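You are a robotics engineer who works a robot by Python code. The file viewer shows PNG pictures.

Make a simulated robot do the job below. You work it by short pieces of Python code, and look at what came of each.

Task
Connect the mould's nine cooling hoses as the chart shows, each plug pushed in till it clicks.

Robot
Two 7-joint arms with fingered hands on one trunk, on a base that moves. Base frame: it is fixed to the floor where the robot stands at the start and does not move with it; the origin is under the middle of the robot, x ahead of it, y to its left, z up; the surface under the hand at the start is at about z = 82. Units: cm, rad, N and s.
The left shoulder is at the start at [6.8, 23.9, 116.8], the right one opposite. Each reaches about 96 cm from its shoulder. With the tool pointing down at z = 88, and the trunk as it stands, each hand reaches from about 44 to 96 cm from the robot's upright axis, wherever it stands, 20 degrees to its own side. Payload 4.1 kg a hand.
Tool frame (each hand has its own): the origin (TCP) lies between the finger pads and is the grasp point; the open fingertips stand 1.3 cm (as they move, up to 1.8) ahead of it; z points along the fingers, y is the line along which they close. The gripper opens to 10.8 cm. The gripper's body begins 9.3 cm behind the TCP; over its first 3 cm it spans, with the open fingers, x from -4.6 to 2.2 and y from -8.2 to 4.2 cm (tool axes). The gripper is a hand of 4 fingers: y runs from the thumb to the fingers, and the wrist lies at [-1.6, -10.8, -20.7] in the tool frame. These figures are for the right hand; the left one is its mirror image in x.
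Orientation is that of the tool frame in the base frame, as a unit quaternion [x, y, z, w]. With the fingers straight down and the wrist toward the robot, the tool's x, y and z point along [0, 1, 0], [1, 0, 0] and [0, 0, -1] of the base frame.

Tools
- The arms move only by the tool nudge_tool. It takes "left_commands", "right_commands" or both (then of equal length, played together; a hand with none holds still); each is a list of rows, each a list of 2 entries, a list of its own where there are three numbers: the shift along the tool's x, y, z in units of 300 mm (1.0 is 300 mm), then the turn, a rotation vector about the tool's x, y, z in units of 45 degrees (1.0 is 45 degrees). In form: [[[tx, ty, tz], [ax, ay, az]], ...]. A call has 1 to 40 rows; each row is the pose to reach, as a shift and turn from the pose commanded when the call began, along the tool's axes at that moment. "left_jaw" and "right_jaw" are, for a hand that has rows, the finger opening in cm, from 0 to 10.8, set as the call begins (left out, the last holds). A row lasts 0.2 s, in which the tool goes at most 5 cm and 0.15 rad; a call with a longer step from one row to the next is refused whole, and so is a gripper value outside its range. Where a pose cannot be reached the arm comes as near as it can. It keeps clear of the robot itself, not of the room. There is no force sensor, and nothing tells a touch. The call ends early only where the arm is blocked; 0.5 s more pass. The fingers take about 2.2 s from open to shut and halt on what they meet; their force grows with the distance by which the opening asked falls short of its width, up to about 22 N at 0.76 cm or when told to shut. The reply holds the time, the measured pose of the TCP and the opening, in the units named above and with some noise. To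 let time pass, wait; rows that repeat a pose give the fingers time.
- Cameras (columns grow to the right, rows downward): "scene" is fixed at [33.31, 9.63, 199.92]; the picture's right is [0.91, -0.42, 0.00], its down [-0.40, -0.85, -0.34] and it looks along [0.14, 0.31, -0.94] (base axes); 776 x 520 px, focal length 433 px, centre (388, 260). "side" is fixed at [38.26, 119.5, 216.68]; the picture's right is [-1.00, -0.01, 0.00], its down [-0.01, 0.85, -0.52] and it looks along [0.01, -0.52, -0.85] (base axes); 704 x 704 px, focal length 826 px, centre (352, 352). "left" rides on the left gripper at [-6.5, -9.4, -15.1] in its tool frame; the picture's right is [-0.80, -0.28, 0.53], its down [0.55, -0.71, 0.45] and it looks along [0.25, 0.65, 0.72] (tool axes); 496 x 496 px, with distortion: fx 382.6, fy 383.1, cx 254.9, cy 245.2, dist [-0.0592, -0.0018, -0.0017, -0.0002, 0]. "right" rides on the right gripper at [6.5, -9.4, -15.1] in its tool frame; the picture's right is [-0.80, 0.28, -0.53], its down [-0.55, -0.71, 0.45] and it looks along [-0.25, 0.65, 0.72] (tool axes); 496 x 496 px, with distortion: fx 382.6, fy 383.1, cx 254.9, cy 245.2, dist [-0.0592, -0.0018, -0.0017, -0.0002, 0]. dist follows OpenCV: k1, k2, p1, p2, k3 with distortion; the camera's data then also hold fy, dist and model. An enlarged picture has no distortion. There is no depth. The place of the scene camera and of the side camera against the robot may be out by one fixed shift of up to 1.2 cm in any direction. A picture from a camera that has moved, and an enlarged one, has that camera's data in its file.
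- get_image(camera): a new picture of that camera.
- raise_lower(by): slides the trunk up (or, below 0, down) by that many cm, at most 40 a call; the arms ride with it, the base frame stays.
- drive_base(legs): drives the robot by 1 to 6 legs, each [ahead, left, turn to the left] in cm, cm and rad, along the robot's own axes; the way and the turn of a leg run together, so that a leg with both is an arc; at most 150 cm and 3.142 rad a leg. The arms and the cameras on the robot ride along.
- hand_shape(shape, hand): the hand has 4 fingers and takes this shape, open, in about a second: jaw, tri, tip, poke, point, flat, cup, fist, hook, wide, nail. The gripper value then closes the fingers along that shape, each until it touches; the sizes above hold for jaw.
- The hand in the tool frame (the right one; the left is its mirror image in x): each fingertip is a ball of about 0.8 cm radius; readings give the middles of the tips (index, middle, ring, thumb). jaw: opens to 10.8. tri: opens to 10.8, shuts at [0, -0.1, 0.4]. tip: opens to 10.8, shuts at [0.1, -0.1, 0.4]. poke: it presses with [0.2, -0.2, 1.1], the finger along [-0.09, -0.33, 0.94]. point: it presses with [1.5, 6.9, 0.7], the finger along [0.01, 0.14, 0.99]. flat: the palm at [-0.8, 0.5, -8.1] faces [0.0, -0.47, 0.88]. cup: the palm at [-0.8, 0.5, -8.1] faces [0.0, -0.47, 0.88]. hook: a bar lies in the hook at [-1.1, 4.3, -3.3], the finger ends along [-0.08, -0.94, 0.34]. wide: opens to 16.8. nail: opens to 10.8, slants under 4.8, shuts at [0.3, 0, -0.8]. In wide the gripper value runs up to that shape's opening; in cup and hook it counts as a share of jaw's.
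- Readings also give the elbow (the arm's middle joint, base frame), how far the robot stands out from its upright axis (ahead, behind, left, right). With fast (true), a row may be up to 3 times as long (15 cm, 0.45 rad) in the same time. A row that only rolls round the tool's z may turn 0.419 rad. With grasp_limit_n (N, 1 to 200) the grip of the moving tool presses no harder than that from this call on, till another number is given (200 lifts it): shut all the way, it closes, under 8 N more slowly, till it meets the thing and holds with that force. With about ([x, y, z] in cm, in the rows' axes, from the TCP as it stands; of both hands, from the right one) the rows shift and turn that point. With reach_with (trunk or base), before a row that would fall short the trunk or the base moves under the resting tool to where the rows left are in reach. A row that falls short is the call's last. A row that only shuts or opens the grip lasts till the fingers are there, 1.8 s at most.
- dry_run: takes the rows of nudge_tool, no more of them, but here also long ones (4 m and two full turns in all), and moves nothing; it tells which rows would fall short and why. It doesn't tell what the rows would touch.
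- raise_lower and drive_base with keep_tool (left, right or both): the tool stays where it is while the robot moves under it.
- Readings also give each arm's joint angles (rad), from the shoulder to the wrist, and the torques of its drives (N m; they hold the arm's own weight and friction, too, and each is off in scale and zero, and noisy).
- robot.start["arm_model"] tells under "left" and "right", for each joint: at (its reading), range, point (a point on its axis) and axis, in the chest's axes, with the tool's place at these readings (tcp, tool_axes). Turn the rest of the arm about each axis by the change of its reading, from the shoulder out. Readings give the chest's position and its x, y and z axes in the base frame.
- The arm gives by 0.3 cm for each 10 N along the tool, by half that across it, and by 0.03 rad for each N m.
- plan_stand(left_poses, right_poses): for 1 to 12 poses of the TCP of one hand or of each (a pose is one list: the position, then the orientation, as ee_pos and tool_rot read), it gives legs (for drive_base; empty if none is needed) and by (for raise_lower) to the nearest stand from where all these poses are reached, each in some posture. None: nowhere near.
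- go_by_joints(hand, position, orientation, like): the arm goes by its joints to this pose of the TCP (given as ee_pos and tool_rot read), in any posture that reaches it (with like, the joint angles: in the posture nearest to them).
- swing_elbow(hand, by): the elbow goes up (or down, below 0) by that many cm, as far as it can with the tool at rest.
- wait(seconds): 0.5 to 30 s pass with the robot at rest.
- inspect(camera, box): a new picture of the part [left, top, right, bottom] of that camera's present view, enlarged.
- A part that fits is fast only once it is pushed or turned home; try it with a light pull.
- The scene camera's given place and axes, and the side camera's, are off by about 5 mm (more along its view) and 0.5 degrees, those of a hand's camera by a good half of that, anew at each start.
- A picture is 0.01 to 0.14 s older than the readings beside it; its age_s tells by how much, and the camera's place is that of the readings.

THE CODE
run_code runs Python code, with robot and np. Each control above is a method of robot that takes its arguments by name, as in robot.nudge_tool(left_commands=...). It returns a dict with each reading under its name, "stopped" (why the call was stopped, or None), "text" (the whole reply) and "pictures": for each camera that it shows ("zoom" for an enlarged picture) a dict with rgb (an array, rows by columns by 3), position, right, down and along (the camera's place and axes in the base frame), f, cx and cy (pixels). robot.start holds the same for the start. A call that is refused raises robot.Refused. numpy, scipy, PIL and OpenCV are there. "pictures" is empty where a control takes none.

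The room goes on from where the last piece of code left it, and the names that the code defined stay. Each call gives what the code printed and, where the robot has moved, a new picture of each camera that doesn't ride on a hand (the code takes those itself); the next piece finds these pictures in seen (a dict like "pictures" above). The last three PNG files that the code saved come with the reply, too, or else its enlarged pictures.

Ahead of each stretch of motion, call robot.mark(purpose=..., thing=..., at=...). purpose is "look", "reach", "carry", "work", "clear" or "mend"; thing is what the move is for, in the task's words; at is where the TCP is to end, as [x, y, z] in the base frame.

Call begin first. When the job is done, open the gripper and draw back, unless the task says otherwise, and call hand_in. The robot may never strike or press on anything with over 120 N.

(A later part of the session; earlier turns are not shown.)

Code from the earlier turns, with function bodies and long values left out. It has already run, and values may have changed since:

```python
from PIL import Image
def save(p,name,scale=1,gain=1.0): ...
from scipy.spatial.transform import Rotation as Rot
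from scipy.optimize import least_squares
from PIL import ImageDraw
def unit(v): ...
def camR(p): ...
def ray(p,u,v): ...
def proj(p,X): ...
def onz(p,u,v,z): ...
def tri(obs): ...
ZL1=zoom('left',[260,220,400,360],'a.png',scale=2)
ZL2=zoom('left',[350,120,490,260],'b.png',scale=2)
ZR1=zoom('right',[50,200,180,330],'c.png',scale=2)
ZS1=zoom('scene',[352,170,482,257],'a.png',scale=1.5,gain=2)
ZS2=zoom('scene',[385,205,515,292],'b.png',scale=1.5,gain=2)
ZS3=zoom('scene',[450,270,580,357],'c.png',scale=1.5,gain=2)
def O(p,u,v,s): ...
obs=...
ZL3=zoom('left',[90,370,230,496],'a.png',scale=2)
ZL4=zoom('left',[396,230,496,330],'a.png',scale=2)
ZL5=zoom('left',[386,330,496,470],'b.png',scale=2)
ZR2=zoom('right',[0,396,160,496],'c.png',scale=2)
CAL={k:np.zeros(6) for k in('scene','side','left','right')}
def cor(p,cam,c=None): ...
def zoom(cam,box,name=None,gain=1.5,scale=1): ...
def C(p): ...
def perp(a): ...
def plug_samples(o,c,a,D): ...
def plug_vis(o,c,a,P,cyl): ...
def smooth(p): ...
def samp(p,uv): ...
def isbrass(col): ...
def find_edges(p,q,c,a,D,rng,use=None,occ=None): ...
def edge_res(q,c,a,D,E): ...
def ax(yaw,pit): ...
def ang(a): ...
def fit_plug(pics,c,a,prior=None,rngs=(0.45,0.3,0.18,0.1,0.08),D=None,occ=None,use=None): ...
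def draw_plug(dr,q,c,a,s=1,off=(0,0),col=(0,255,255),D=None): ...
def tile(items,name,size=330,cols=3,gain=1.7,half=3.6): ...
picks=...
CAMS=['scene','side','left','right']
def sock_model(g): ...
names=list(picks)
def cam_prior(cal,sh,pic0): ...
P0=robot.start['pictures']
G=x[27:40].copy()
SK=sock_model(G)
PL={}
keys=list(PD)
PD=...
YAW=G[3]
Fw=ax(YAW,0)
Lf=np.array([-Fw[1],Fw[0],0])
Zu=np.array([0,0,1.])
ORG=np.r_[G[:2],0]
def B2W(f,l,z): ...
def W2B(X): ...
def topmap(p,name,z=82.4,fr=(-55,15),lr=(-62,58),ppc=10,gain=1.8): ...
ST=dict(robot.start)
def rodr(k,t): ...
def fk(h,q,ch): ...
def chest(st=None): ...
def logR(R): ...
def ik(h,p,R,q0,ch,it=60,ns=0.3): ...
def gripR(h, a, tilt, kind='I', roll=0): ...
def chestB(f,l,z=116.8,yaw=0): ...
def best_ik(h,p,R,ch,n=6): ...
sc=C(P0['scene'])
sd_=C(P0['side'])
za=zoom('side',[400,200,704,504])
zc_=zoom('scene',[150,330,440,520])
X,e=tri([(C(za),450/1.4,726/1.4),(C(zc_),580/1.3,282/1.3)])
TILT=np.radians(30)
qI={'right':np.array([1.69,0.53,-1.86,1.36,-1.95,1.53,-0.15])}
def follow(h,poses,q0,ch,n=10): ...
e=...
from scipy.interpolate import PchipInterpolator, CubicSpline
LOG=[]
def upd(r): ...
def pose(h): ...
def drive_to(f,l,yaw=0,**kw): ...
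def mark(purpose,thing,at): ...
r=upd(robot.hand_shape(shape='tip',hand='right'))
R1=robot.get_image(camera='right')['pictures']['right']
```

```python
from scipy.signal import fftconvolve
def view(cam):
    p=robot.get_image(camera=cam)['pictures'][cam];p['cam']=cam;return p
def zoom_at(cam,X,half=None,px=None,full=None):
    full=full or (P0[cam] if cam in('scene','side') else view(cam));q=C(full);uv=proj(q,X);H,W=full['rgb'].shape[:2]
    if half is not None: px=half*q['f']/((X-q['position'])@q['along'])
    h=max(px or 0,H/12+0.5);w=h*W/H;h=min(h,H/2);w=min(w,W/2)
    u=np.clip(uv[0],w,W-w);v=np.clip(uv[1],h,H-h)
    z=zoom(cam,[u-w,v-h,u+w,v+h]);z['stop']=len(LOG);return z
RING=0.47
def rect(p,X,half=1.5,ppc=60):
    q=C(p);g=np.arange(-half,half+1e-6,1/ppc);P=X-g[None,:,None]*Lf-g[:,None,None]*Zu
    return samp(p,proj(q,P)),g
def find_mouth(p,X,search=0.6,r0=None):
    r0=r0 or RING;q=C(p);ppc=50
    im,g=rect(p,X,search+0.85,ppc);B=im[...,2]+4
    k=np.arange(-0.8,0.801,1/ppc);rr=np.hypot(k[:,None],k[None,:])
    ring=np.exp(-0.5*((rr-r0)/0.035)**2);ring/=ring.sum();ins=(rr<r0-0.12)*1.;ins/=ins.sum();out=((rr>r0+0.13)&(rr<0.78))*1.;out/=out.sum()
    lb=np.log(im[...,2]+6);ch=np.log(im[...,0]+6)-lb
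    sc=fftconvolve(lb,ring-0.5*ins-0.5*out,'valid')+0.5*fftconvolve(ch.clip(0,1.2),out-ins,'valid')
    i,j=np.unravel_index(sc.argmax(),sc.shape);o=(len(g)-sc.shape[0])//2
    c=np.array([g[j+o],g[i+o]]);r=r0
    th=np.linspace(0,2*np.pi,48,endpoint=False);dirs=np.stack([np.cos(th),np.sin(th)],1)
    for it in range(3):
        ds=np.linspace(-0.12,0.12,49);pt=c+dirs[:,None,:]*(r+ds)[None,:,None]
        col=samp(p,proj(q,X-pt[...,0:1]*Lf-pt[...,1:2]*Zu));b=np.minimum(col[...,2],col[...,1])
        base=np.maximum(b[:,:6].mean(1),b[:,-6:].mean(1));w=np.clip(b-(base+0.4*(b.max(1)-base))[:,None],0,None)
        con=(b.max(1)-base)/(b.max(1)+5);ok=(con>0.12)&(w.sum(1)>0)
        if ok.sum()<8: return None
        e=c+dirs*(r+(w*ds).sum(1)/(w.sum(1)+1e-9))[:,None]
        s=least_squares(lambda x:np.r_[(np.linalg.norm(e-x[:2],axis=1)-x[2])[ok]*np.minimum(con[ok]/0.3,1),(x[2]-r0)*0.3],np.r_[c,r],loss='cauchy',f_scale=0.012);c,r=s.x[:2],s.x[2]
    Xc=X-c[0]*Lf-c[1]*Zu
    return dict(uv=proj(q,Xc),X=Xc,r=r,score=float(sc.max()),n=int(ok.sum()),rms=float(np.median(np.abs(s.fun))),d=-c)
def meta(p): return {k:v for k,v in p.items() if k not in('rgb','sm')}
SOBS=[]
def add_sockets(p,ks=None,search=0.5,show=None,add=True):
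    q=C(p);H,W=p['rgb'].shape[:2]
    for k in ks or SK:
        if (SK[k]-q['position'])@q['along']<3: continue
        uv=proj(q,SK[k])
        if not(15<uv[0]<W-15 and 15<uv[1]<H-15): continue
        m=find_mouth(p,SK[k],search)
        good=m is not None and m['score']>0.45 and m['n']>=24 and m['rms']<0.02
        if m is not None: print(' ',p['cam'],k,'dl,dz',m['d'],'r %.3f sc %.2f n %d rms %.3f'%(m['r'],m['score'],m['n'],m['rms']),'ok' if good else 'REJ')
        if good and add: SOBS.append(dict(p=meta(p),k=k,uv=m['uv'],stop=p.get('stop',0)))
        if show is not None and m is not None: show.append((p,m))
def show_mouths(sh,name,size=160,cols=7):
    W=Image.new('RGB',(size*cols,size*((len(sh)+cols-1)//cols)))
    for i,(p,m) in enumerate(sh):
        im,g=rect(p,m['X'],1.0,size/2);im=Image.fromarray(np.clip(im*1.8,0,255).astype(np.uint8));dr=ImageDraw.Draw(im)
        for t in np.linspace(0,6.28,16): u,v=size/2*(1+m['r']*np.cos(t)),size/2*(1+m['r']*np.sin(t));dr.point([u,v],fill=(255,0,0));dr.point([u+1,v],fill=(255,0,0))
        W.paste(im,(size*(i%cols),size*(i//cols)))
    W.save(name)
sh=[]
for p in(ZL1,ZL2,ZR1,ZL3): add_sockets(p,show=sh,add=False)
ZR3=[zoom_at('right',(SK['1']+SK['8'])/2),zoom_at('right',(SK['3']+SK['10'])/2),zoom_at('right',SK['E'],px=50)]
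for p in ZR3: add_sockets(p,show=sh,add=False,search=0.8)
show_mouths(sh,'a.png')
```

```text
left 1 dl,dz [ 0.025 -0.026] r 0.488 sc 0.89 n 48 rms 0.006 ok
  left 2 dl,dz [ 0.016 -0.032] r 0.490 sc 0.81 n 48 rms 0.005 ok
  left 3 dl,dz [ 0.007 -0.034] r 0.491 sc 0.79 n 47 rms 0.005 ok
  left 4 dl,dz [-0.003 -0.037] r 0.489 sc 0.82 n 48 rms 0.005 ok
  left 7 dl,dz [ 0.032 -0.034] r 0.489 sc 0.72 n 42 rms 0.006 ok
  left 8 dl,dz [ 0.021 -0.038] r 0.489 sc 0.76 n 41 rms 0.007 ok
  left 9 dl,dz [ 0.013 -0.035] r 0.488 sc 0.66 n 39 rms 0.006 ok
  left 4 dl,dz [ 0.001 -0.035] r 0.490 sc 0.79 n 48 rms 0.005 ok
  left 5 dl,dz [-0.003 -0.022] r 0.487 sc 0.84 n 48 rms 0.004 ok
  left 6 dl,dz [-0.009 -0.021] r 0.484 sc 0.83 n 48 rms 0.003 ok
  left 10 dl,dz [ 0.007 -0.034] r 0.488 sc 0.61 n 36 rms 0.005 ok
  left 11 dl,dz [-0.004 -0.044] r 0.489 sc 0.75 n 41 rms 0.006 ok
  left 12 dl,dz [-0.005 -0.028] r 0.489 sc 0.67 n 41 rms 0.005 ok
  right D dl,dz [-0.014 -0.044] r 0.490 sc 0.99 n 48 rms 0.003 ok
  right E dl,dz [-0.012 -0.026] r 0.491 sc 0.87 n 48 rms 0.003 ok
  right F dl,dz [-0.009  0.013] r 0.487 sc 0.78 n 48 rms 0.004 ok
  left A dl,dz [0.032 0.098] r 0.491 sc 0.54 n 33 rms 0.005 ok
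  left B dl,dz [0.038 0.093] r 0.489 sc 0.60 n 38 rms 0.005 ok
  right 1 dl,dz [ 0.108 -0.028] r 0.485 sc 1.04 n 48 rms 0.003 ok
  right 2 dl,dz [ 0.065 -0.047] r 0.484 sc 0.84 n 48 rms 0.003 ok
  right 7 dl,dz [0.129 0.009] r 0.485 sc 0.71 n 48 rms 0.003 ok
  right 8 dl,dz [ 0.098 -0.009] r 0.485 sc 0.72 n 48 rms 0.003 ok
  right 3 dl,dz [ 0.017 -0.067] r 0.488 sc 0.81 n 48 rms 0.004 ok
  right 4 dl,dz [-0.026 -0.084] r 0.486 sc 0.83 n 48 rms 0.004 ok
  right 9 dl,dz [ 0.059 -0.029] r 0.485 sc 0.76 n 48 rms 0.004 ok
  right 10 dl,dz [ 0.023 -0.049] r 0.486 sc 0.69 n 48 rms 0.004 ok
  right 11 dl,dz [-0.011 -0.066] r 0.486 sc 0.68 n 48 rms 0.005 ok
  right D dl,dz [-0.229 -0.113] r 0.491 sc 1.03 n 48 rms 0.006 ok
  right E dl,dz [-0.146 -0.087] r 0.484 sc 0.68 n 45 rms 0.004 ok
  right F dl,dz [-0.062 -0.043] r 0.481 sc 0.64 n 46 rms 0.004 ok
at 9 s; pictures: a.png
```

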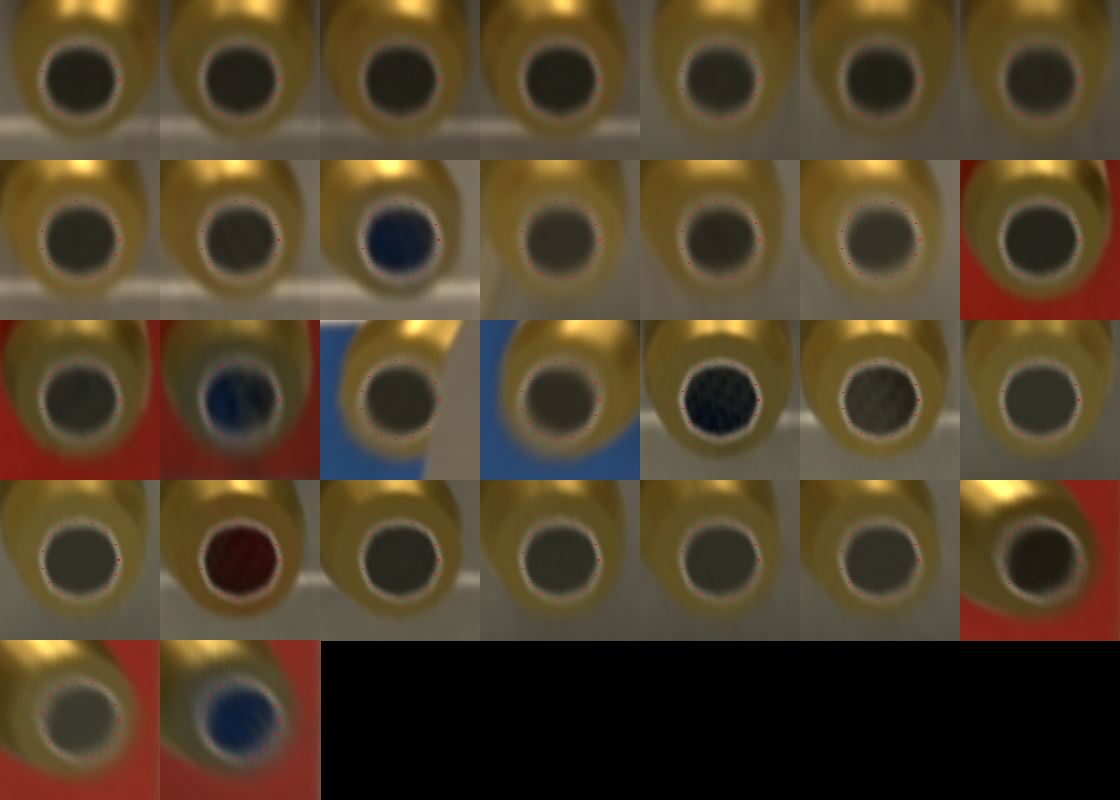

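```python
import io,contextlib
RING=0.487
for p in(ZL1,ZL2,ZL3,ZL4,ZL5,ZR1,ZR2): p['stop']=0
def quiet(fn,*a,**k):
    with contextlib.redirect_stdout(io.StringIO()): return fn(*a,**k)
for p in(ZL1,ZL2,ZR1,ZL3,*ZR3): quiet(add_sockets,p,search=0.6)
for p in(ZS1,ZS2,ZS3): add_sockets(p,search=0.3)
POBS=[];PTS={}
def add_plug(n,p,r,flat=True):
    q=C(p);v=unit(r['c']-q['position'])
    t=fit_plug([p],r['c'],r['a'],prior=lambda c,a:np.r_[(c-r['c'])@v*10,(a-r['a'])@v*30],rngs=(0.3,0.15,0.08))
    if t['n'][0]>50 and t['med']<0.8:
        POBS.append(dict(p=meta(p),k=n,uv=proj(q,t['c']),stop=p.get('stop',0)));PTS.setdefault(n,dict(X=r['c'].copy(),flat=flat))
    return t
for n in names:
    for t in picks[n]:
        if len(picks[n])>1: add_plug(n,t[0],PL[n],flat=n not in('B2a','K2a'))
ZR4=zoom_at('right',(PL['R2a']['c']+PL['R2b']['c'])/2)
for n in('R2a','R2b'): t=add_plug(n,ZR4,PL[n]);print(n,t['c']-PL[n]['c'],t['n'],t['med'])
for k,(p,u,v) in(('A',obs['A'][1]),('B',obs['B'][1]),('C',obs['C'][0]),('D',obs['D'][2]),('E',obs['E'][2]),('F',obs['F'][2])): SOBS.append(dict(p=meta(p),k=k,uv=np.array([u,v]),stop=0,sig=1.5))
from scipy.sparse import lil_matrix
SHIFT=np.zeros(3);ZP=82.75;STOPC={}
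def bundle(verbose=True,sp=0.04,sr=0.0012):
    global G,SK,ZP,SHIFT,YAW,Fw,Lf,ORG
    allo=[(o,0) for o in SOBS]+[(o,1) for o in POBS]
    stops=sorted({(o['p']['cam'],o['stop']) for o,_ in allo if o['p']['cam'] in('left','right')});si={s:i for i,s in enumerate(stops)}
    pn=list(PTS);pi={n:i for i,n in enumerate(pn)};N=len(allo)
    R0=np.array([Rot.from_matrix(camR(o['p'])).as_matrix() for o,_ in allo]);T0=np.array([o['p']['position'] for o,_ in allo])
    ci=np.array([CAMS.index(o['p']['cam']) for o,_ in allo]);sx=np.array([si.get((o['p']['cam'],o['stop']),-1) for o,_ in allo])
    ff=np.array([o['p']['f'] for o,_ in allo]);cc=np.array([[o['p']['cx'],o['p']['cy']] for o,_ in allo]);UV=np.array([o['uv'] for o,_ in allo])
    sk=list(SK);xi=np.array([sk.index(o['k']) if t==0 else 18+pi[o['k']] for o,t in allo]);sg=np.array([o.get('sig',0.35 if t==0 else 0.6) for o,t in allo])
    flat=np.array([PTS[n]['flat'] for n in pn])
    def un(x): return x[:24].reshape(4,6),x[24:27],x[27:40],x[40],x[41:41+6*len(stops)].reshape(-1,6),x[41+6*len(stops):].reshape(-1,3)
    def f(x,full=True):
        cal,sh,g,zp,st,pts=un(x);S=sock_model(g);X=np.r_[np.array([S[k] for k in sk]),pts][xi]
        c=cal[ci]+np.r_[st,np.zeros((1,6))][sx]
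        v=np.einsum('nji,nj->ni',R0,X-T0)-c[:,:3];v=Rot.from_rotvec(c[:,3:]).inv().apply(v)
        e=(v[:,:2]/v[:,2:]*ff[:,None]+cc-UV)/sg[:,None]
        if not full: return e
        F=ax(g[3],0);L=np.array([-F[1],F[0],0]);a,d=g[6:9]-g[:3],g[9:12]-g[:3]
        e=e.ravel();e=np.sign(e)*2*np.sqrt(np.log1p((e/2)**2))
        return np.r_[e,cam_prior(dict(zip(CAMS,cal)),sh,P0),(st/np.r_[[sp]*3,[sr]*3]).ravel(),(pts[flat,2]-zp)/0.07,a@F/0.1,d@F/0.1,(a@L+d@L)/0.1,(a[2]-d[2])/0.05,(g[4]-5.5)/0.01,(g[5]-8)/0.02,(g[12]-6.5)/0.02]
    x0=np.r_[np.concatenate([CAL[k] for k in CAMS]),SHIFT,G,ZP,np.concatenate([STOPC.get(s,np.zeros(6)) for s in stops]),np.concatenate([PTS[n]['X'] for n in pn])]
    s=least_squares(f,x0,x_scale='jac',max_nfev=30);cal,SHIFT,G,ZP,st,pts=un(s.x);sd=np.sqrt(np.diag(np.linalg.inv(s.jac.T@s.jac)))
    for k,c in zip(CAMS,cal): CAL[k]=c.copy()
    for k,c in zip(stops,st): STOPC[k]=c.copy()
    for n,X in zip(pn,pts): PTS[n]['X']=X.copy()
    SK=sock_model(G);YAW=G[3];Fw=ax(YAW,0);Lf=np.array([-Fw[1],Fw[0],0]);ORG=np.r_[G[:2],0]
    e=f(s.x,False)
    if verbose:
        for i,k in enumerate(CAMS): print(k,CAL[k][:3],CAL[k][3:]*1000,'sd',sd[6*i:6*i+3],'res %.2f'%np.sqrt(np.mean(e[ci==i]**2)))
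        print('G',G,'sd',sd[27:31],'ZP %.2f'%ZP,'stops rms',np.sqrt((st**2).mean(0))*[1,1,1,1000,1000,1000])
bundle()
```

```text
scene 1 dl,dz [0.01  0.014] r 0.480 sc 0.36 n 21 rms 0.006 REJ
  scene 2 dl,dz [-0.004  0.017] r 0.481 sc 0.36 n 19 rms 0.006 REJ
  scene 3 dl,dz [-0.011 -0.001] r 0.479 sc 0.34 n 21 rms 0.004 REJ
  scene 4 dl,dz [-0.021 -0.007] r 0.480 sc 0.42 n 25 rms 0.006 REJ
  scene 5 dl,dz [-0.038  0.017] r 0.480 sc 0.37 n 24 rms 0.005 REJ
  scene 7 dl,dz [ 0.036 -0.043] r 0.480 sc 0.40 n 21 rms 0.008 REJ
  scene 8 dl,dz [ 0.024 -0.059] r 0.478 sc 0.40 n 18 rms 0.006 REJ
  scene 9 dl,dz [ 0.012 -0.068] r 0.477 sc 0.41 n 20 rms 0.007 REJ
  scene 10 dl,dz [-0.004 -0.07 ] r 0.479 sc 0.44 n 20 rms 0.007 REJ
  scene 3 dl,dz [-0.01  -0.012] r 0.478 sc 0.29 n 17 rms 0.005 REJ
  scene 4 dl,dz [-0.024 -0.009] r 0.480 sc 0.40 n 26 rms 0.005 REJ
  scene 5 dl,dz [-0.04   0.014] r 0.479 sc 0.43 n 24 rms 0.006 REJ
  scene 6 dl,dz [-0.05   0.014] r 0.482 sc 0.50 n 29 rms 0.007 ok
  scene 9 dl,dz [ 0.017 -0.094] r 0.479 sc 0.40 n 20 rms 0.007 REJ
  scene 10 dl,dz [-0.008 -0.073] r 0.479 sc 0.44 n 21 rms 0.007 REJ
  scene 11 dl,dz [-0.014 -0.098] r 0.481 sc 0.45 n 22 rms 0.008 REJ
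  scene 12 dl,dz [-0.035 -0.073] r 0.480 sc 0.45 n 23 rms 0.007 REJ
  scene D dl,dz [0.005 0.042] r 0.484 sc 0.74 n 42 rms 0.005 ok
  scene E dl,dz [0.007 0.017] r 0.481 sc 0.70 n 33 rms 0.008 ok
  scene F dl,dz [ 0.012 -0.031] r 0.485 sc 0.57 n 27 rms 0.008 ok
R2a [-0.043  0.032 -0.014] [90] 0.3279812477595071
R2b [-0.034  0.028  0.016] [90] 0.22512513721345223
scene [-0.354  0.469 -0.426] [-10.398   5.1     7.062] sd [0.228 0.194 0.212] res 0.29
side [ 0.219 -0.491  0.06 ] [ 2.49   3.66  -0.719] sd [0.274 0.263 0.237] res 0.44
left [ 0.19   0.061 -0.235] [ 0.204  0.259 -4.906] sd [0.141 0.139 0.212] res 0.30
right [-0.05  -0.138 -0.088] [-3.821 -3.94  -2.621] sd [0.142 0.138 0.212] res 0.24
G [ 57.307  49.236  97.001   0.295   5.508   8.004  47.407  81.805 101.021  67.188  16.664 101.034   6.504] sd [0.184 0.151 0.202 0.002] ZP 82.97 stops rms [0.016 0.006 0.004 0.335 0.585 0.594]
at 11 s; pictures: 047_zoom.png
```

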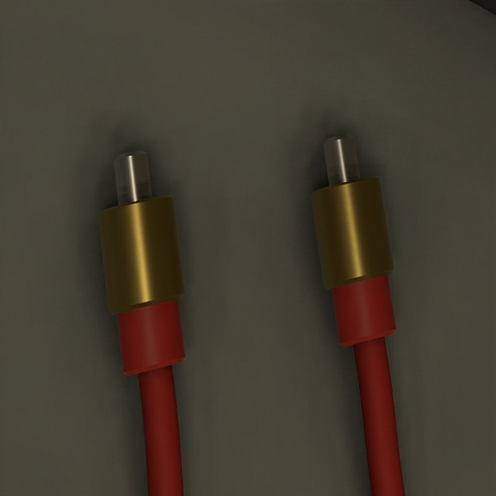

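```python
for p in(ZS1,ZS2):
    for k in map(str,range(1,13)):
        uv=proj(C(p),SK[k])
        if 15<uv[0]<760 and 15<uv[1]<500:
            m=find_mouth(p,SK[k],0.25)
            if m and m['n']>=17 and m['rms']<0.012: SOBS.append(dict(p=meta(p),k=k,uv=m['uv'],stop=0,sig=0.5))
bundle()
for n in names:
    r=PL[n];PL[n]=fit_plug([t[0] for t in picks[n]],PTS[n]['X'] if n in PTS else r['c']+[-.2,-.1,.2],r['a'],prior=lambda c,a:np.array([(c[2]-ZP)*5,a[2]*20]),rngs=(0.4,0.2,0.1))
def plan(p0,R0,wps,v=3.5,w=0.11,nmin=1):
    P=np.array([p0]+[p for p,R in wps]);Rs=[R0]+[R for p,R in wps]
    rv=[logR(Rs[i+1]@Rs[i].T) for i in range(len(wps))]
    seg=np.array([max(np.linalg.norm(P[i+1]-P[i])/v,np.linalg.norm(rv[i])/w,1e-3) for i in range(len(wps))]);u=np.r_[0,np.cumsum(seg)]
    PB=W2B(P);sp=PchipInterpolator(u,PB,axis=0)
    def at(t):
        i=min(np.searchsorted(u,t,'right')-1,len(seg)-1)
        return B2W(*sp(t)),Rot.from_rotvec(rv[i]*(t-u[i])/seg[i]).as_matrix()@Rs[i]
    ts=np.linspace(0,u[-1],200);A=[at(t) for t in ts]
    c=np.r_[0,np.cumsum([max(np.linalg.norm(A[i+1][0]-A[i][0])/v,np.linalg.norm(logR(A[i+1][1]@A[i][1].T))/w,1e-9) for i in range(199)])]
    n=max(nmin,int(np.ceil(c[-1]+(2 if c[-1]>2 else 0.5))))
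    def rows(n):
        sv=np.minimum(1,np.minimum(np.arange(1,n+1)/2.5,np.arange(n,0,-1)/3.0));s=np.cumsum(sv)/sv.sum()*c[-1]
        return [at(t) for t in np.interp(s,c,ts)]
    return n,rows
def torows(p0,R0,poses): return [[(R0.T@(p-p0)/30).tolist(),(logR(R0.T@R)/(np.pi/4)).tolist()] for p,R in poses]
def go(h,wps,jaw=None,v=3.5,w=0.11,dry=False,other=None,nmin=1,check=True,**kw):
    mv={h:(wps,jaw)}
    if other: mv['left' if h=='right' else 'right']=other
    pl={k:plan(*pose(k),m[0],v,w,nmin) for k,m in mv.items()};n=max(x[0] for x in pl.values());ps={k:x[1](n) for k,x in pl.items()}
    if dry or (check and n>4):
        idx=np.unique(np.linspace(0,n-1,min(n,40)).round().astype(int))
        d=robot.dry_run(**{k+'_commands':torows(*pose(k),[ps[k][i] for i in idx]) for k in mv})
        if dry: print(n,'rows:',d['text']);return d
        if not dry_ok(d): print('NOT MOVED',d['text']);raise RuntimeError('dry run')
    ref={k:pose(k) for k in mv}
    for i in range(0,n,40):
        a={k+'_commands':torows(*ref[k],ps[k][i:i+40]) for k in mv}
        for k,m in mv.items():
            if m[1] is not None: a[k+'_jaw']=float(m[1])
        r=upd(robot.nudge_tool(**a,**kw));ref={k:ps[k][min(i+39,n-1)] for k in mv}
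        if r.get('stopped'): break
    for k in mv:
        p,R=pose(k);pt,Rt=ps[k][-1]
        print(f'{k} n={n} at',W2B(p),'err',W2B(p)-W2B(pt),'rot',logR(R@Rt.T),'w',ST[k+'_gripper_width'])
    return r
TIPC=np.array([0.1,0,0.35])
def tipc(h): return TIPC*([1,1,1] if h=='right' else [-1,1,1])
def grasp_pose(h,c,a,tilt=None,ds=0.0,dz=0.08,roll=0):
    R=gripR(h,a,TILT if tilt is None else tilt,roll=roll);return c+a*ds+Zu*dz-R@tipc(h),R
g,Rg=grasp_pose('right',PL['R2a']['c'],ax(ang(PL['R2a']['a'])[0],0))
print(W2B(g))
d=go('right',[(g+Zu*4-Rg[:,2]*1.0,Rg)],dry=True);print({k:v for k,v in d.items() if k!='text'})
```

```text
scene [-0.396  0.473 -0.433] [-10.321   5.511   7.043] sd [0.196 0.17  0.199] res 0.23
side [ 0.233 -0.469  0.069] [ 2.602  3.511 -0.63 ] sd [0.27  0.258 0.23 ] res 0.43
left [ 0.189  0.06  -0.231] [ 0.226  0.229 -4.952] sd [0.141 0.139 0.211] res 0.29
right [-0.049 -0.141 -0.085] [-3.777 -3.924 -2.631] sd [0.142 0.138 0.212] res 0.26
G [ 57.312  49.238  97.003   0.295   5.508   8.004  47.412  81.809 101.017  67.197  16.664 101.031   6.504] sd [0.183 0.15  0.202 0.002] ZP 82.96 stops rms [0.016 0.006 0.004 0.34  0.576 0.602]
[-9.059  3.817 83.261]
13 rows: every row is in reach
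right fingertips at the last pose, as now bent (base frame): [[52.2, 46.2, 88.0], [44.8, 47.2, 92.1], [43.4, 45.9, 92.0], [42.0, 52.9, 87.7]]
{'stopped': None, 'every row is in reach': '', 'right fingertips at the last pose, as now bent (base frame)': [[52.2, 46.2, 88.0], [44.8, 47.2, 92.1], [43.4, 45.9, 92.0], [42.0, 52.9, 87.7]], 'pictures': {}}
at 14 s; pictures: scene, side
```

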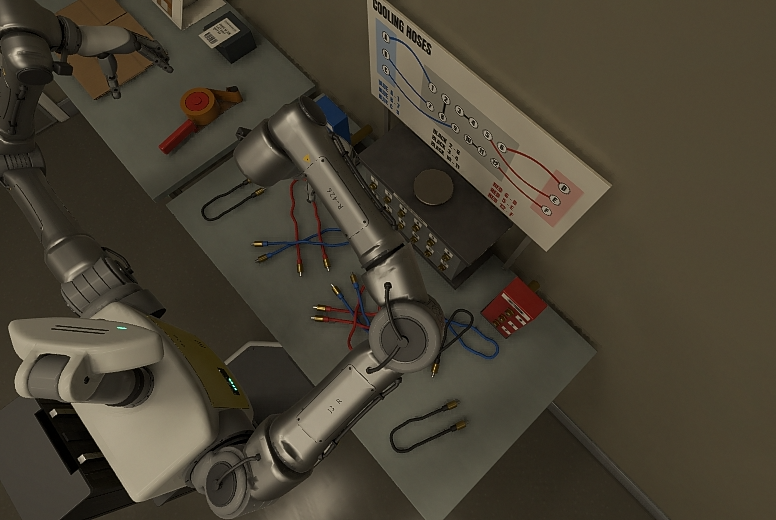

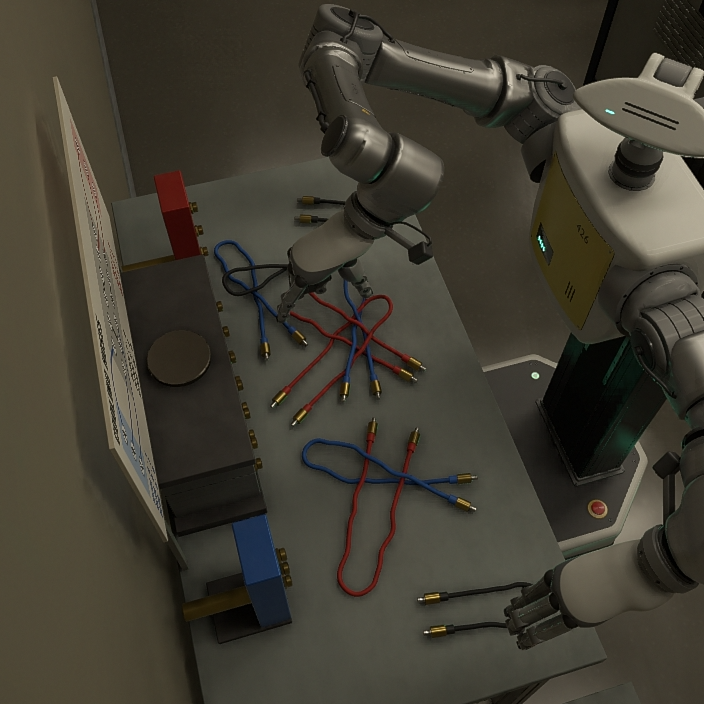

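```python
def dry_ok(d): return 'every row is in reach' in d
mark('reach','red hose plug',g)
r=go('right',[(g+Zu*4-Rg[:,2]*1.0,Rg)],jaw=3.6)
print(ST['right_fingertips'],ST['right_joint angles'],ST['chest position'])
V=view('right');save(V,'a.png',2,1.6)
z=zoom_at('right',PL['R2a']['c'],half=3.5,full=V)
t=fit_plug([z],PL['R2a']['c'],PL['R2a']['a'],prior=lambda c,a:np.array([(c[2]-ZP)*3]))
print(t['c']-PL['R2a']['c'],np.degrees(ang(t['a'])),np.degrees(ang(PL['R2a']['a'])),t['n'],t['med'],t['sd'])
tile([(z,t['c'],t['a'])],'b.png',size=700)
```

```text
right n=13 at [-9.633  3.388 88.29 ] err [-0.17  -0.134  0.163] rot [-0.002  0.    -0.   ] w 3.55
[[0.03, 2.63, 0.32], [-1.02, -0.4, -5.03], [-2.64, -0.78, -5.95], [-0.2, -2.64, 0.31]] [1.524, 0.442, -1.501, 1.81, -2.351, 1.719, -0.33] [-8.02, 29.74, 116.17]
[-0.141 -0.095  0.751] [51.081 -3.038] [53.123  1.435] [62] 0.5984454543720871 [0.035 0.013 0.074 0.008 0.016]
at 18 s; pictures: scene, side, a.png, b.png
```

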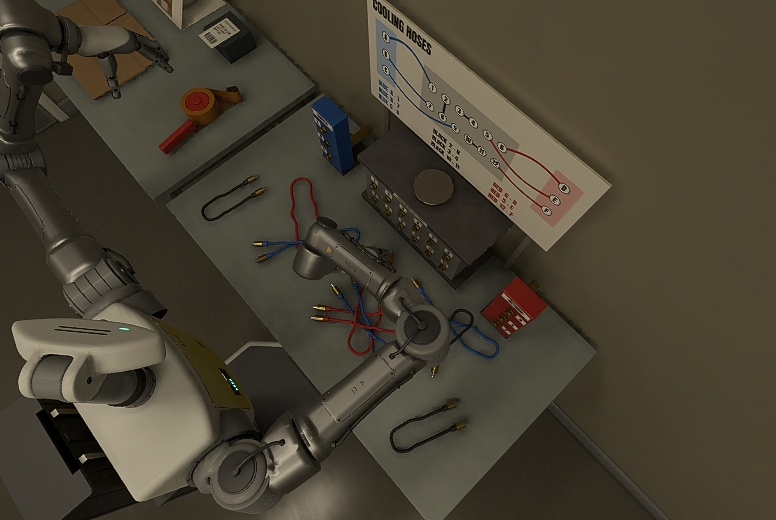

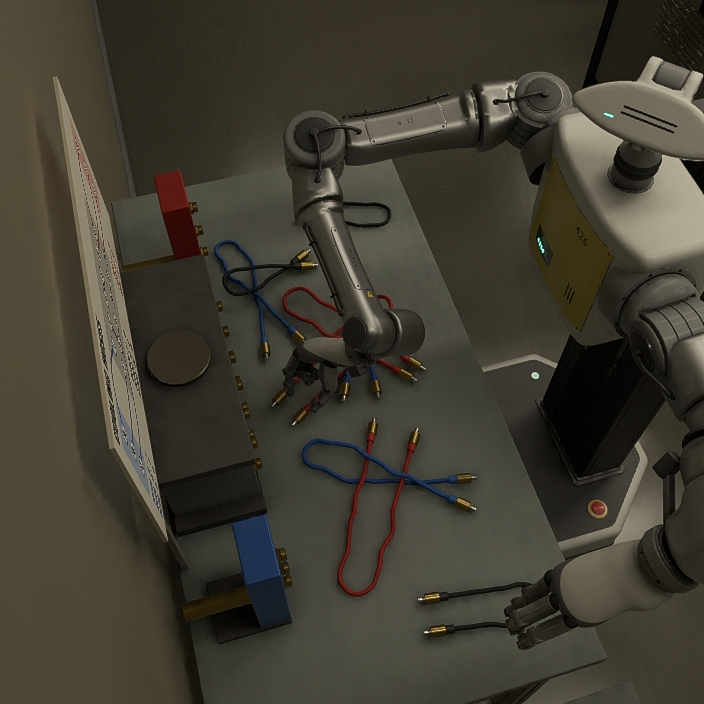

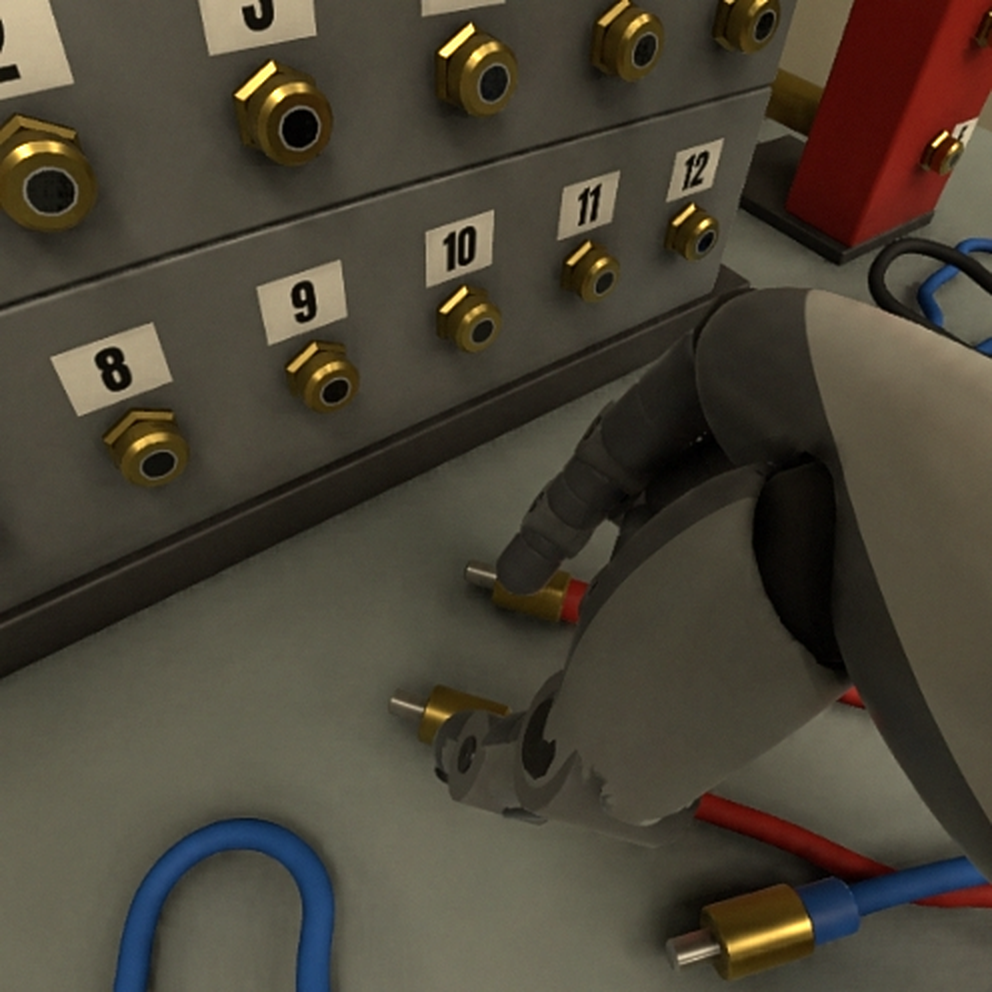

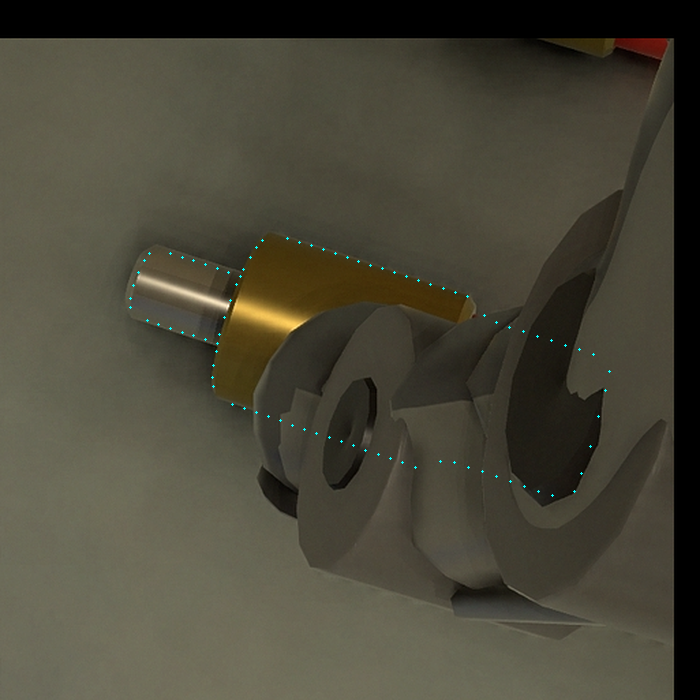

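```python
for k in('2','3','4','5','8','9','10','11','12','F'):
    add_sockets(zoom_at('right',SK[k],full=V),[k],search=0.6)
ZS7=zoom_at('scene',SK['B'])
for k in 'ABC':
    m=find_mouth(ZS7,SK[k],0.3);print(k,m and (m['d'],m['n'],m['score']))
    if m and m['n']>=17 and m['rms']<0.012: SOBS.append(dict(p=meta(ZS7),k=k,uv=m['uv'],stop=0,sig=0.5))
bundle()
zb=zoom_at('right',PL['B2a']['c'],half=3.3,full=V)
pics=[zb]+[t[0] for t in picks['B2a']]
t=fit_plug(pics,PL['B2a']['c'],PL['B2a']['a']);print(t['c'],np.degrees(ang(t['a'])),t['med'])
tile([(zb,t['c'],t['a'])],'a.png',size=900,half=3.3)
save(ZS7,'b.png',1,2)
```

```text
right 2 dl,dz [-0.169  0.12 ] r 0.477 sc 1.22 n 48 rms 0.002 ok
  right 3 dl,dz [-0.126  0.138] r 0.477 sc 1.68 n 48 rms 0.002 ok
  right 4 dl,dz [-0.085  0.155] r 0.476 sc 1.18 n 48 rms 0.002 ok
  right 5 dl,dz [-0.034  0.175] r 0.477 sc 1.15 n 48 rms 0.002 ok
  right 8 dl,dz [-0.192  0.197] r 0.476 sc 1.08 n 48 rms 0.002 ok
  right 9 dl,dz [-0.142  0.214] r 0.476 sc 1.25 n 48 rms 0.002 ok
  right 10 dl,dz [-0.093  0.231] r 0.476 sc 1.08 n 48 rms 0.002 ok
  right 11 dl,dz [-0.04   0.252] r 0.476 sc 0.92 n 48 rms 0.003 ok
  right 12 dl,dz [0.022 0.276] r 0.477 sc 1.08 n 48 rms 0.003 ok
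  right F dl,dz [0.238 0.33 ] r 0.478 sc 0.68 n 48 rms 0.004 ok
A (array([-0.011,  0.012]), 18, 0.27267104376716134)
B (array([-0.012,  0.02 ]), 17, 0.22517299057119022)
C (array([ 0.01 , -0.015]), 17, 0.3234233474459222)
scene [-0.442  0.643 -0.522] [-10.518   6.263   8.846] sd [0.158 0.113 0.179] res 0.23
side [ 0.13  -0.596  0.125] [2.61  4.589 0.98 ] sd [0.232 0.221 0.2  ] res 0.43
left [ 0.322  0.005 -0.283] [ 0.998  1.122 -3.744] sd [0.103 0.078 0.193] res 0.28
right [ 0.052  0.005 -0.109] [-5.829 -3.12  -0.891] sd [0.063 0.062 0.204] res 0.33
G [ 57.278  49.031  96.977   0.293   5.509   8.008  47.44   81.637 100.984  67.112  16.424 100.993   6.511] sd [0.124 0.066 0.183 0.001] ZP 82.92 stops rms [0.012 0.004 0.025 0.851 0.268 0.66 ]
[39.653 45.028 83.346] [83.528 -3.669] 0.5760861981741445
at 18 s; pictures: a.png, b.png
```

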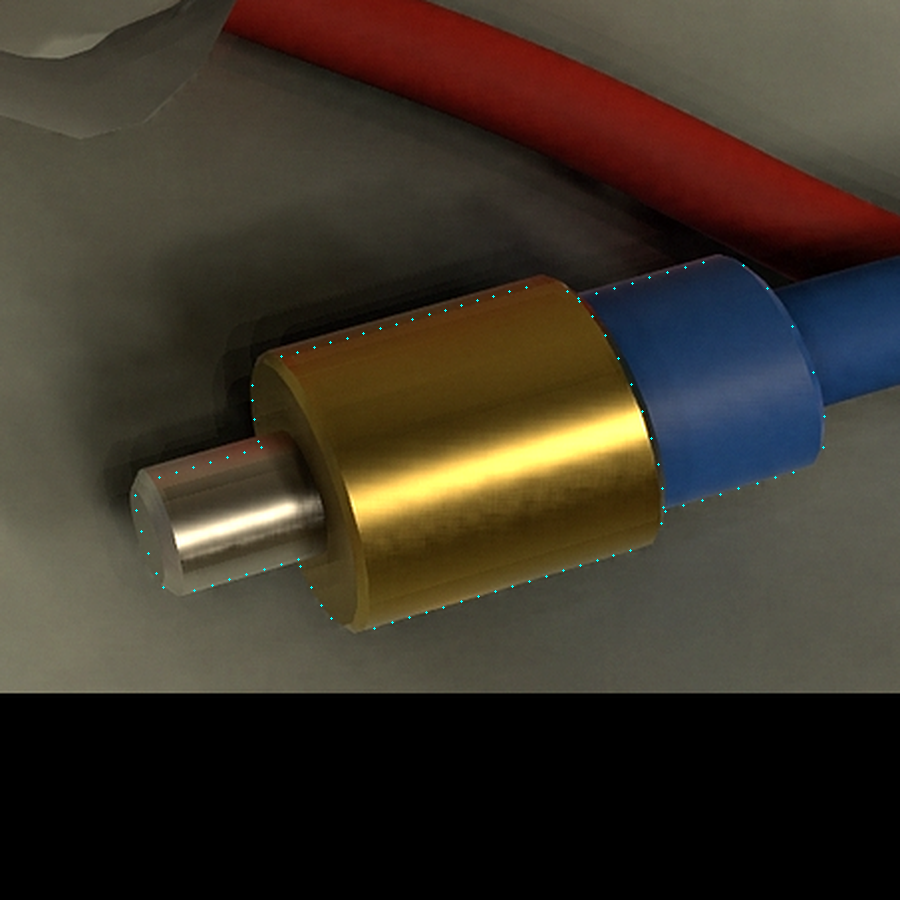

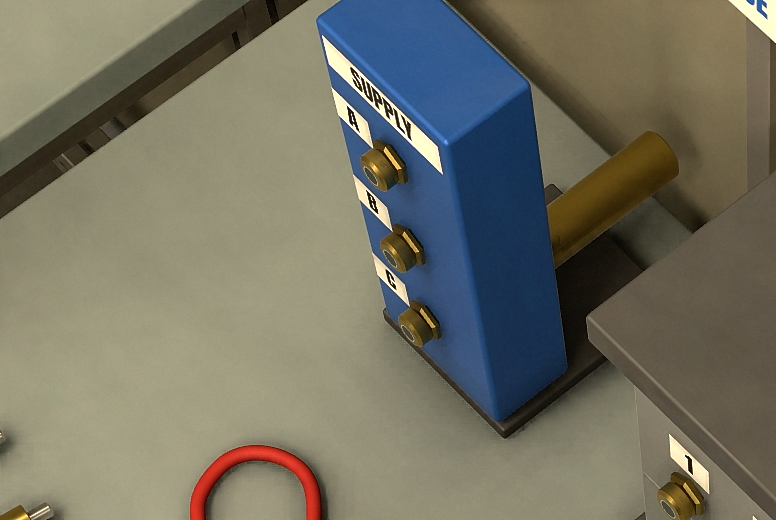

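```python
PDF=dict(PD)   # sizes as they appear in far views
D=dict(rb=0.89,hb=1.19,rp=0.39,lp=1.2,rc=0.71,lc=1.4);q=C(zb);c0,a0=t['c'],t['a'];vv=unit(c0-q['position']);x=np.r_[[D[k] for k in keys],c0,ang(a0)]
for rg in(0.1,0.06,0.04):
    E=find_edges(zb,q,x[6:9],ax(*x[9:]),dict(zip(keys,x[:6])),rg)
    s=least_squares(lambda x:np.r_[edge_res(q,x[6:9],ax(*x[9:]),dict(zip(keys,x[:6])),E),(x[6:9]-c0)@vv*30],x,loss='cauchy',f_scale=0.7);x=s.x
print(x,np.median(np.abs(s.fun)))
PD=dict(zip(keys,x[:6]))
tile([(zb,x[6:9],ax(*x[9:]))],'a.png',size=800,half=3.3)
t=fit_plug([z]+[p[0] for p in picks['R2a']],PTS['R2a']['X'],PL['R2a']['a'],prior=lambda c,a:np.array([(c[2]-ZP)*20,a[2]*30]),use=['bs','bf','ps','pf'])
print(t['c'],PTS['R2a']['X'],np.degrees(ang(t['a'])))
g,Rg=grasp_pose('right',t['c'],ax(ang(t['a'])[0],0),dz=0.1)
mark('reach','red hose plug',g)
r=go('right',[(g,Rg)],v=2.0)
print(ST['right_joint torques'])
zz=zoom_at('side',t['c'],half=5);save(zz,'b.png',1,1.8)
save(view('right'),'c.png',2,1.6)
```

```text
code9:27: RuntimeWarning: invalid value encountered in arccos
  th=np.arccos(r/d)
[ 0.898  1.154  0.4    1.185  0.716  1.443 39.684 45.031 83.347  1.458 -0.036] 0.11666078646201661
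[47.664 50.281 82.94 ] [47.648 50.264 82.898] [52.054 -0.002]
right n=5 at [-9.023  3.84  83.42 ] err [0.033 0.017 0.126] rot [ 0.004 -0.     0.006] w 3.56
[27.58, 6.92, 7.12, 3.64, 0.24, 0.3, -0.06]
at 20 s; pictures: scene, side, a.png, b.png, c.png
```

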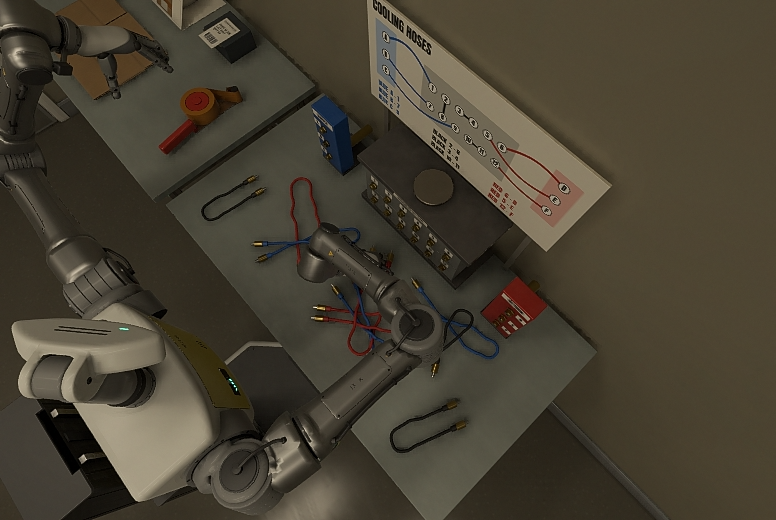

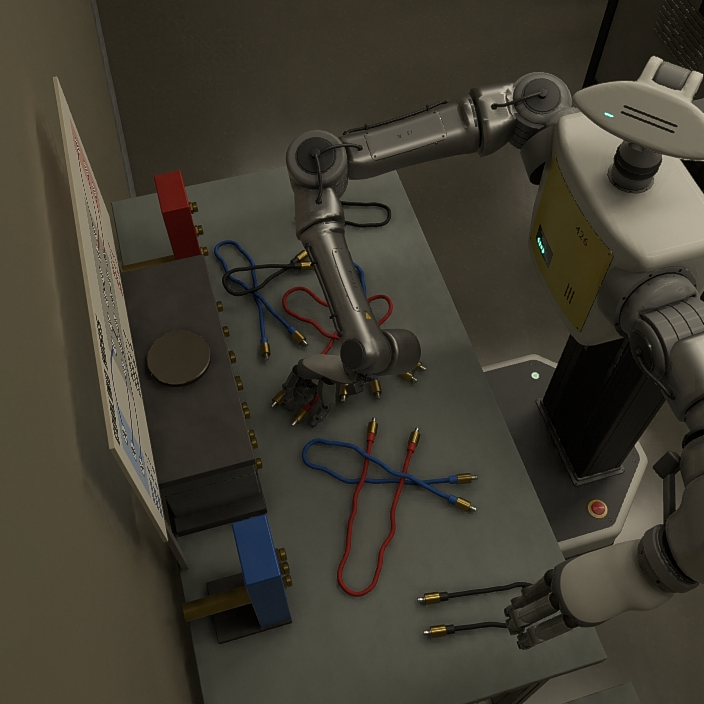

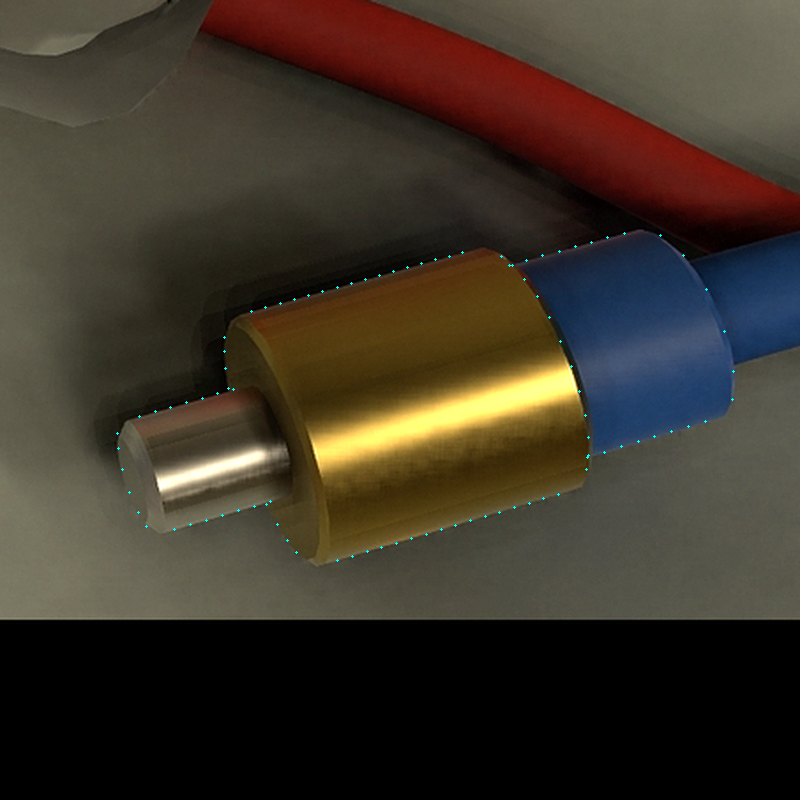

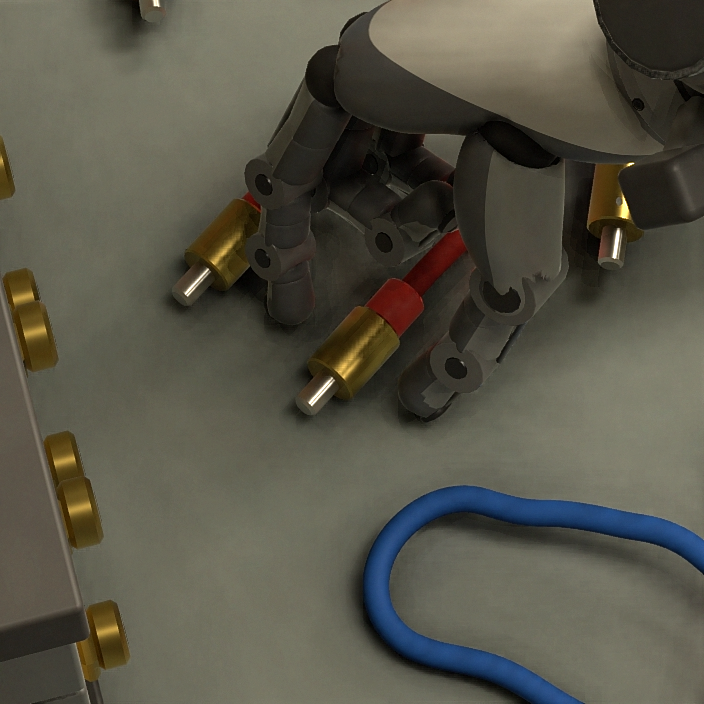

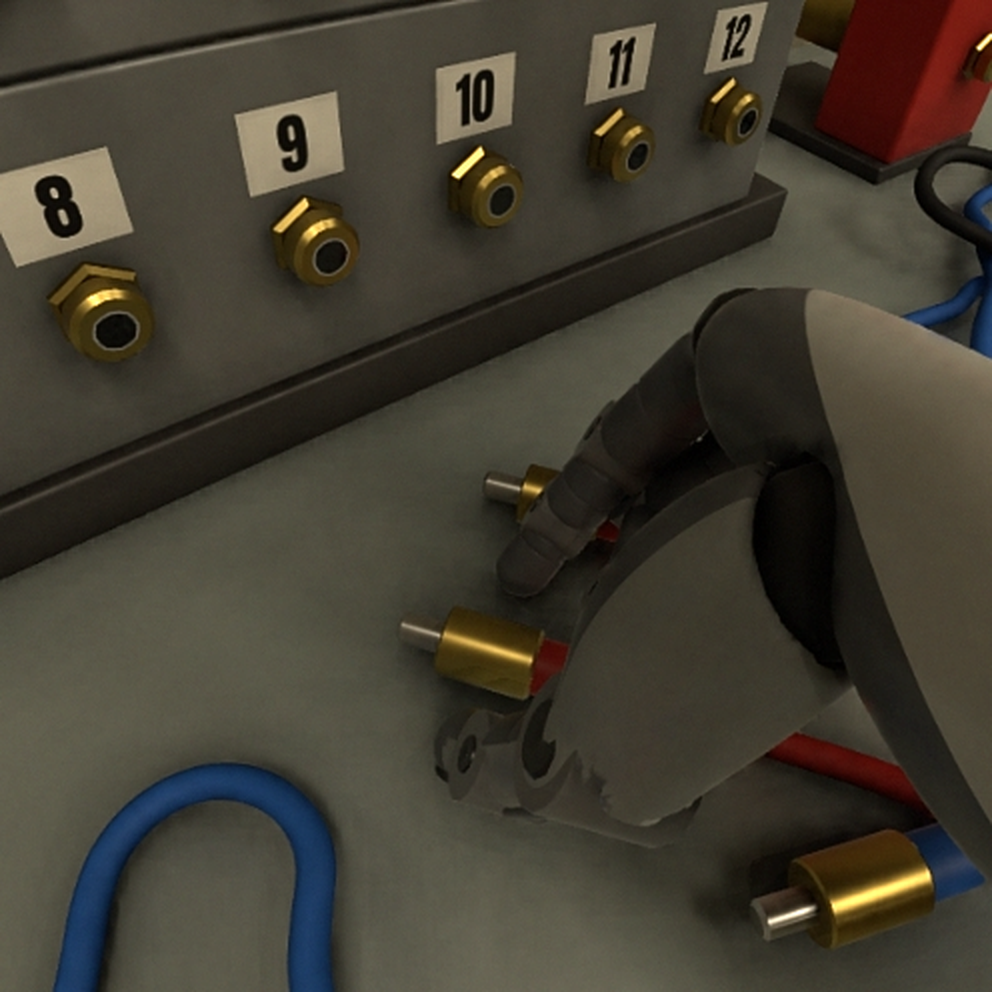

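```python
PD=dict(rb=0.898,hb=1.16,rp=0.40,lp=1.19,rc=0.716,lc=1.44)
def to_tool(h,c,a): p,R=pose(h);return R.T@(c-p),R.T@a
def from_tool(h,c,a): p,R=pose(h);return p+R@c,R@a
def tool_report(h,c,a):
    ct,at=to_tool(h,c,a);sx=1 if h=='right' else -1
    print('  in tool: c',ct,'tilt %.1f yaw %.1f'%(np.degrees(np.arctan2(at[2],at[0]*sx)),np.degrees(np.arcsin(at[1]))),'| bench',W2B(c),'hd %.1f pitch %.1f'%(np.degrees(ang(a)[0]-YAW),np.degrees(ang(a)[1])))
    return ct,at
z=zoom_at('right',t['c'],half=3.3)
t1=fit_plug([z],t['c'],t['a'],use=['bs','bf','br','ps','pf']);print(t1['n'],t1['med'],t1['sd']);tool_report('right',t1['c'],t1['a'])
t2=fit_plug([z,zz],t['c'],t['a'],use=['bs','bf','br','ps','pf']);print(t2['n'],t2['med']);tool_report('right',t2['c'],t2['a'])
p,R=pose('right')
mark('reach','red hose plug',p-Zu*0.15)
r=go('right',[(p-Zu*0.15,R)],jaw=0,nmin=4,check=False)
print(ST['right_fingertips'],ST['time_s'])
z=zoom_at('right',t['c'],half=3.3);zz=zoom_at('side',t['c'],half=5)
t1=fit_plug([z],t['c'],t['a'],use=['bs','bf','br','ps','pf']);print(t1['n'],t1['med'],t1['sd']);tool_report('right',t1['c'],t1['a'])
t2=fit_plug([z,zz],t['c'],t['a'],use=['bs','bf','br','ps','pf']);print(t2['n'],t2['med']);tool_report('right',t2['c'],t2['a'])
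tile([(z,t1['c'],t1['a']),(zz,t2['c'],t2['a'])],'a.png',size=600,half=3.3)
```

```text
[66] 0.49549735843140147 [0.023 0.01  0.044 0.007 0.012]
  in tool: c [-0.186 -0.002  0.718] tilt 33.0 yaw 1.6 | bench [-8.863  3.96  82.706] hd 34.0 pitch -2.9
[66, 70] 0.68297624166172
  in tool: c [-0.181 -0.01   0.69 ] tilt 32.7 yaw 1.5 | bench [-8.875  3.961 82.733] hd 34.2 pitch -2.5
right n=4 at [-8.85   3.757 83.25 ] err [ 0.173 -0.084 -0.02 ] rot [0. 0. 0.] w 1.08
[[0.24, 0.98, 0.34], [-0.91, -0.37, -5.88], [-2.71, -0.71, -6.86], [0.0, -1.66, 0.31]] 21.7
[44] 0.8913985736057901 [0.215 0.089 0.367 0.039 0.064]
  in tool: c [-1.387  2.313  5.034] tilt 23.3 yaw -9.4 | bench [-6.427  2.663 78.196] hd 45.1 pitch 6.8
[53, 57] 0.3386876789031549
  in tool: c [ 0.025 -0.495  0.319] tilt 31.8 yaw -1.8 | bench [-8.991  4.266 82.988] hd 37.5 pitch -1.6
at 22 s; pictures: scene, side, a.png
```

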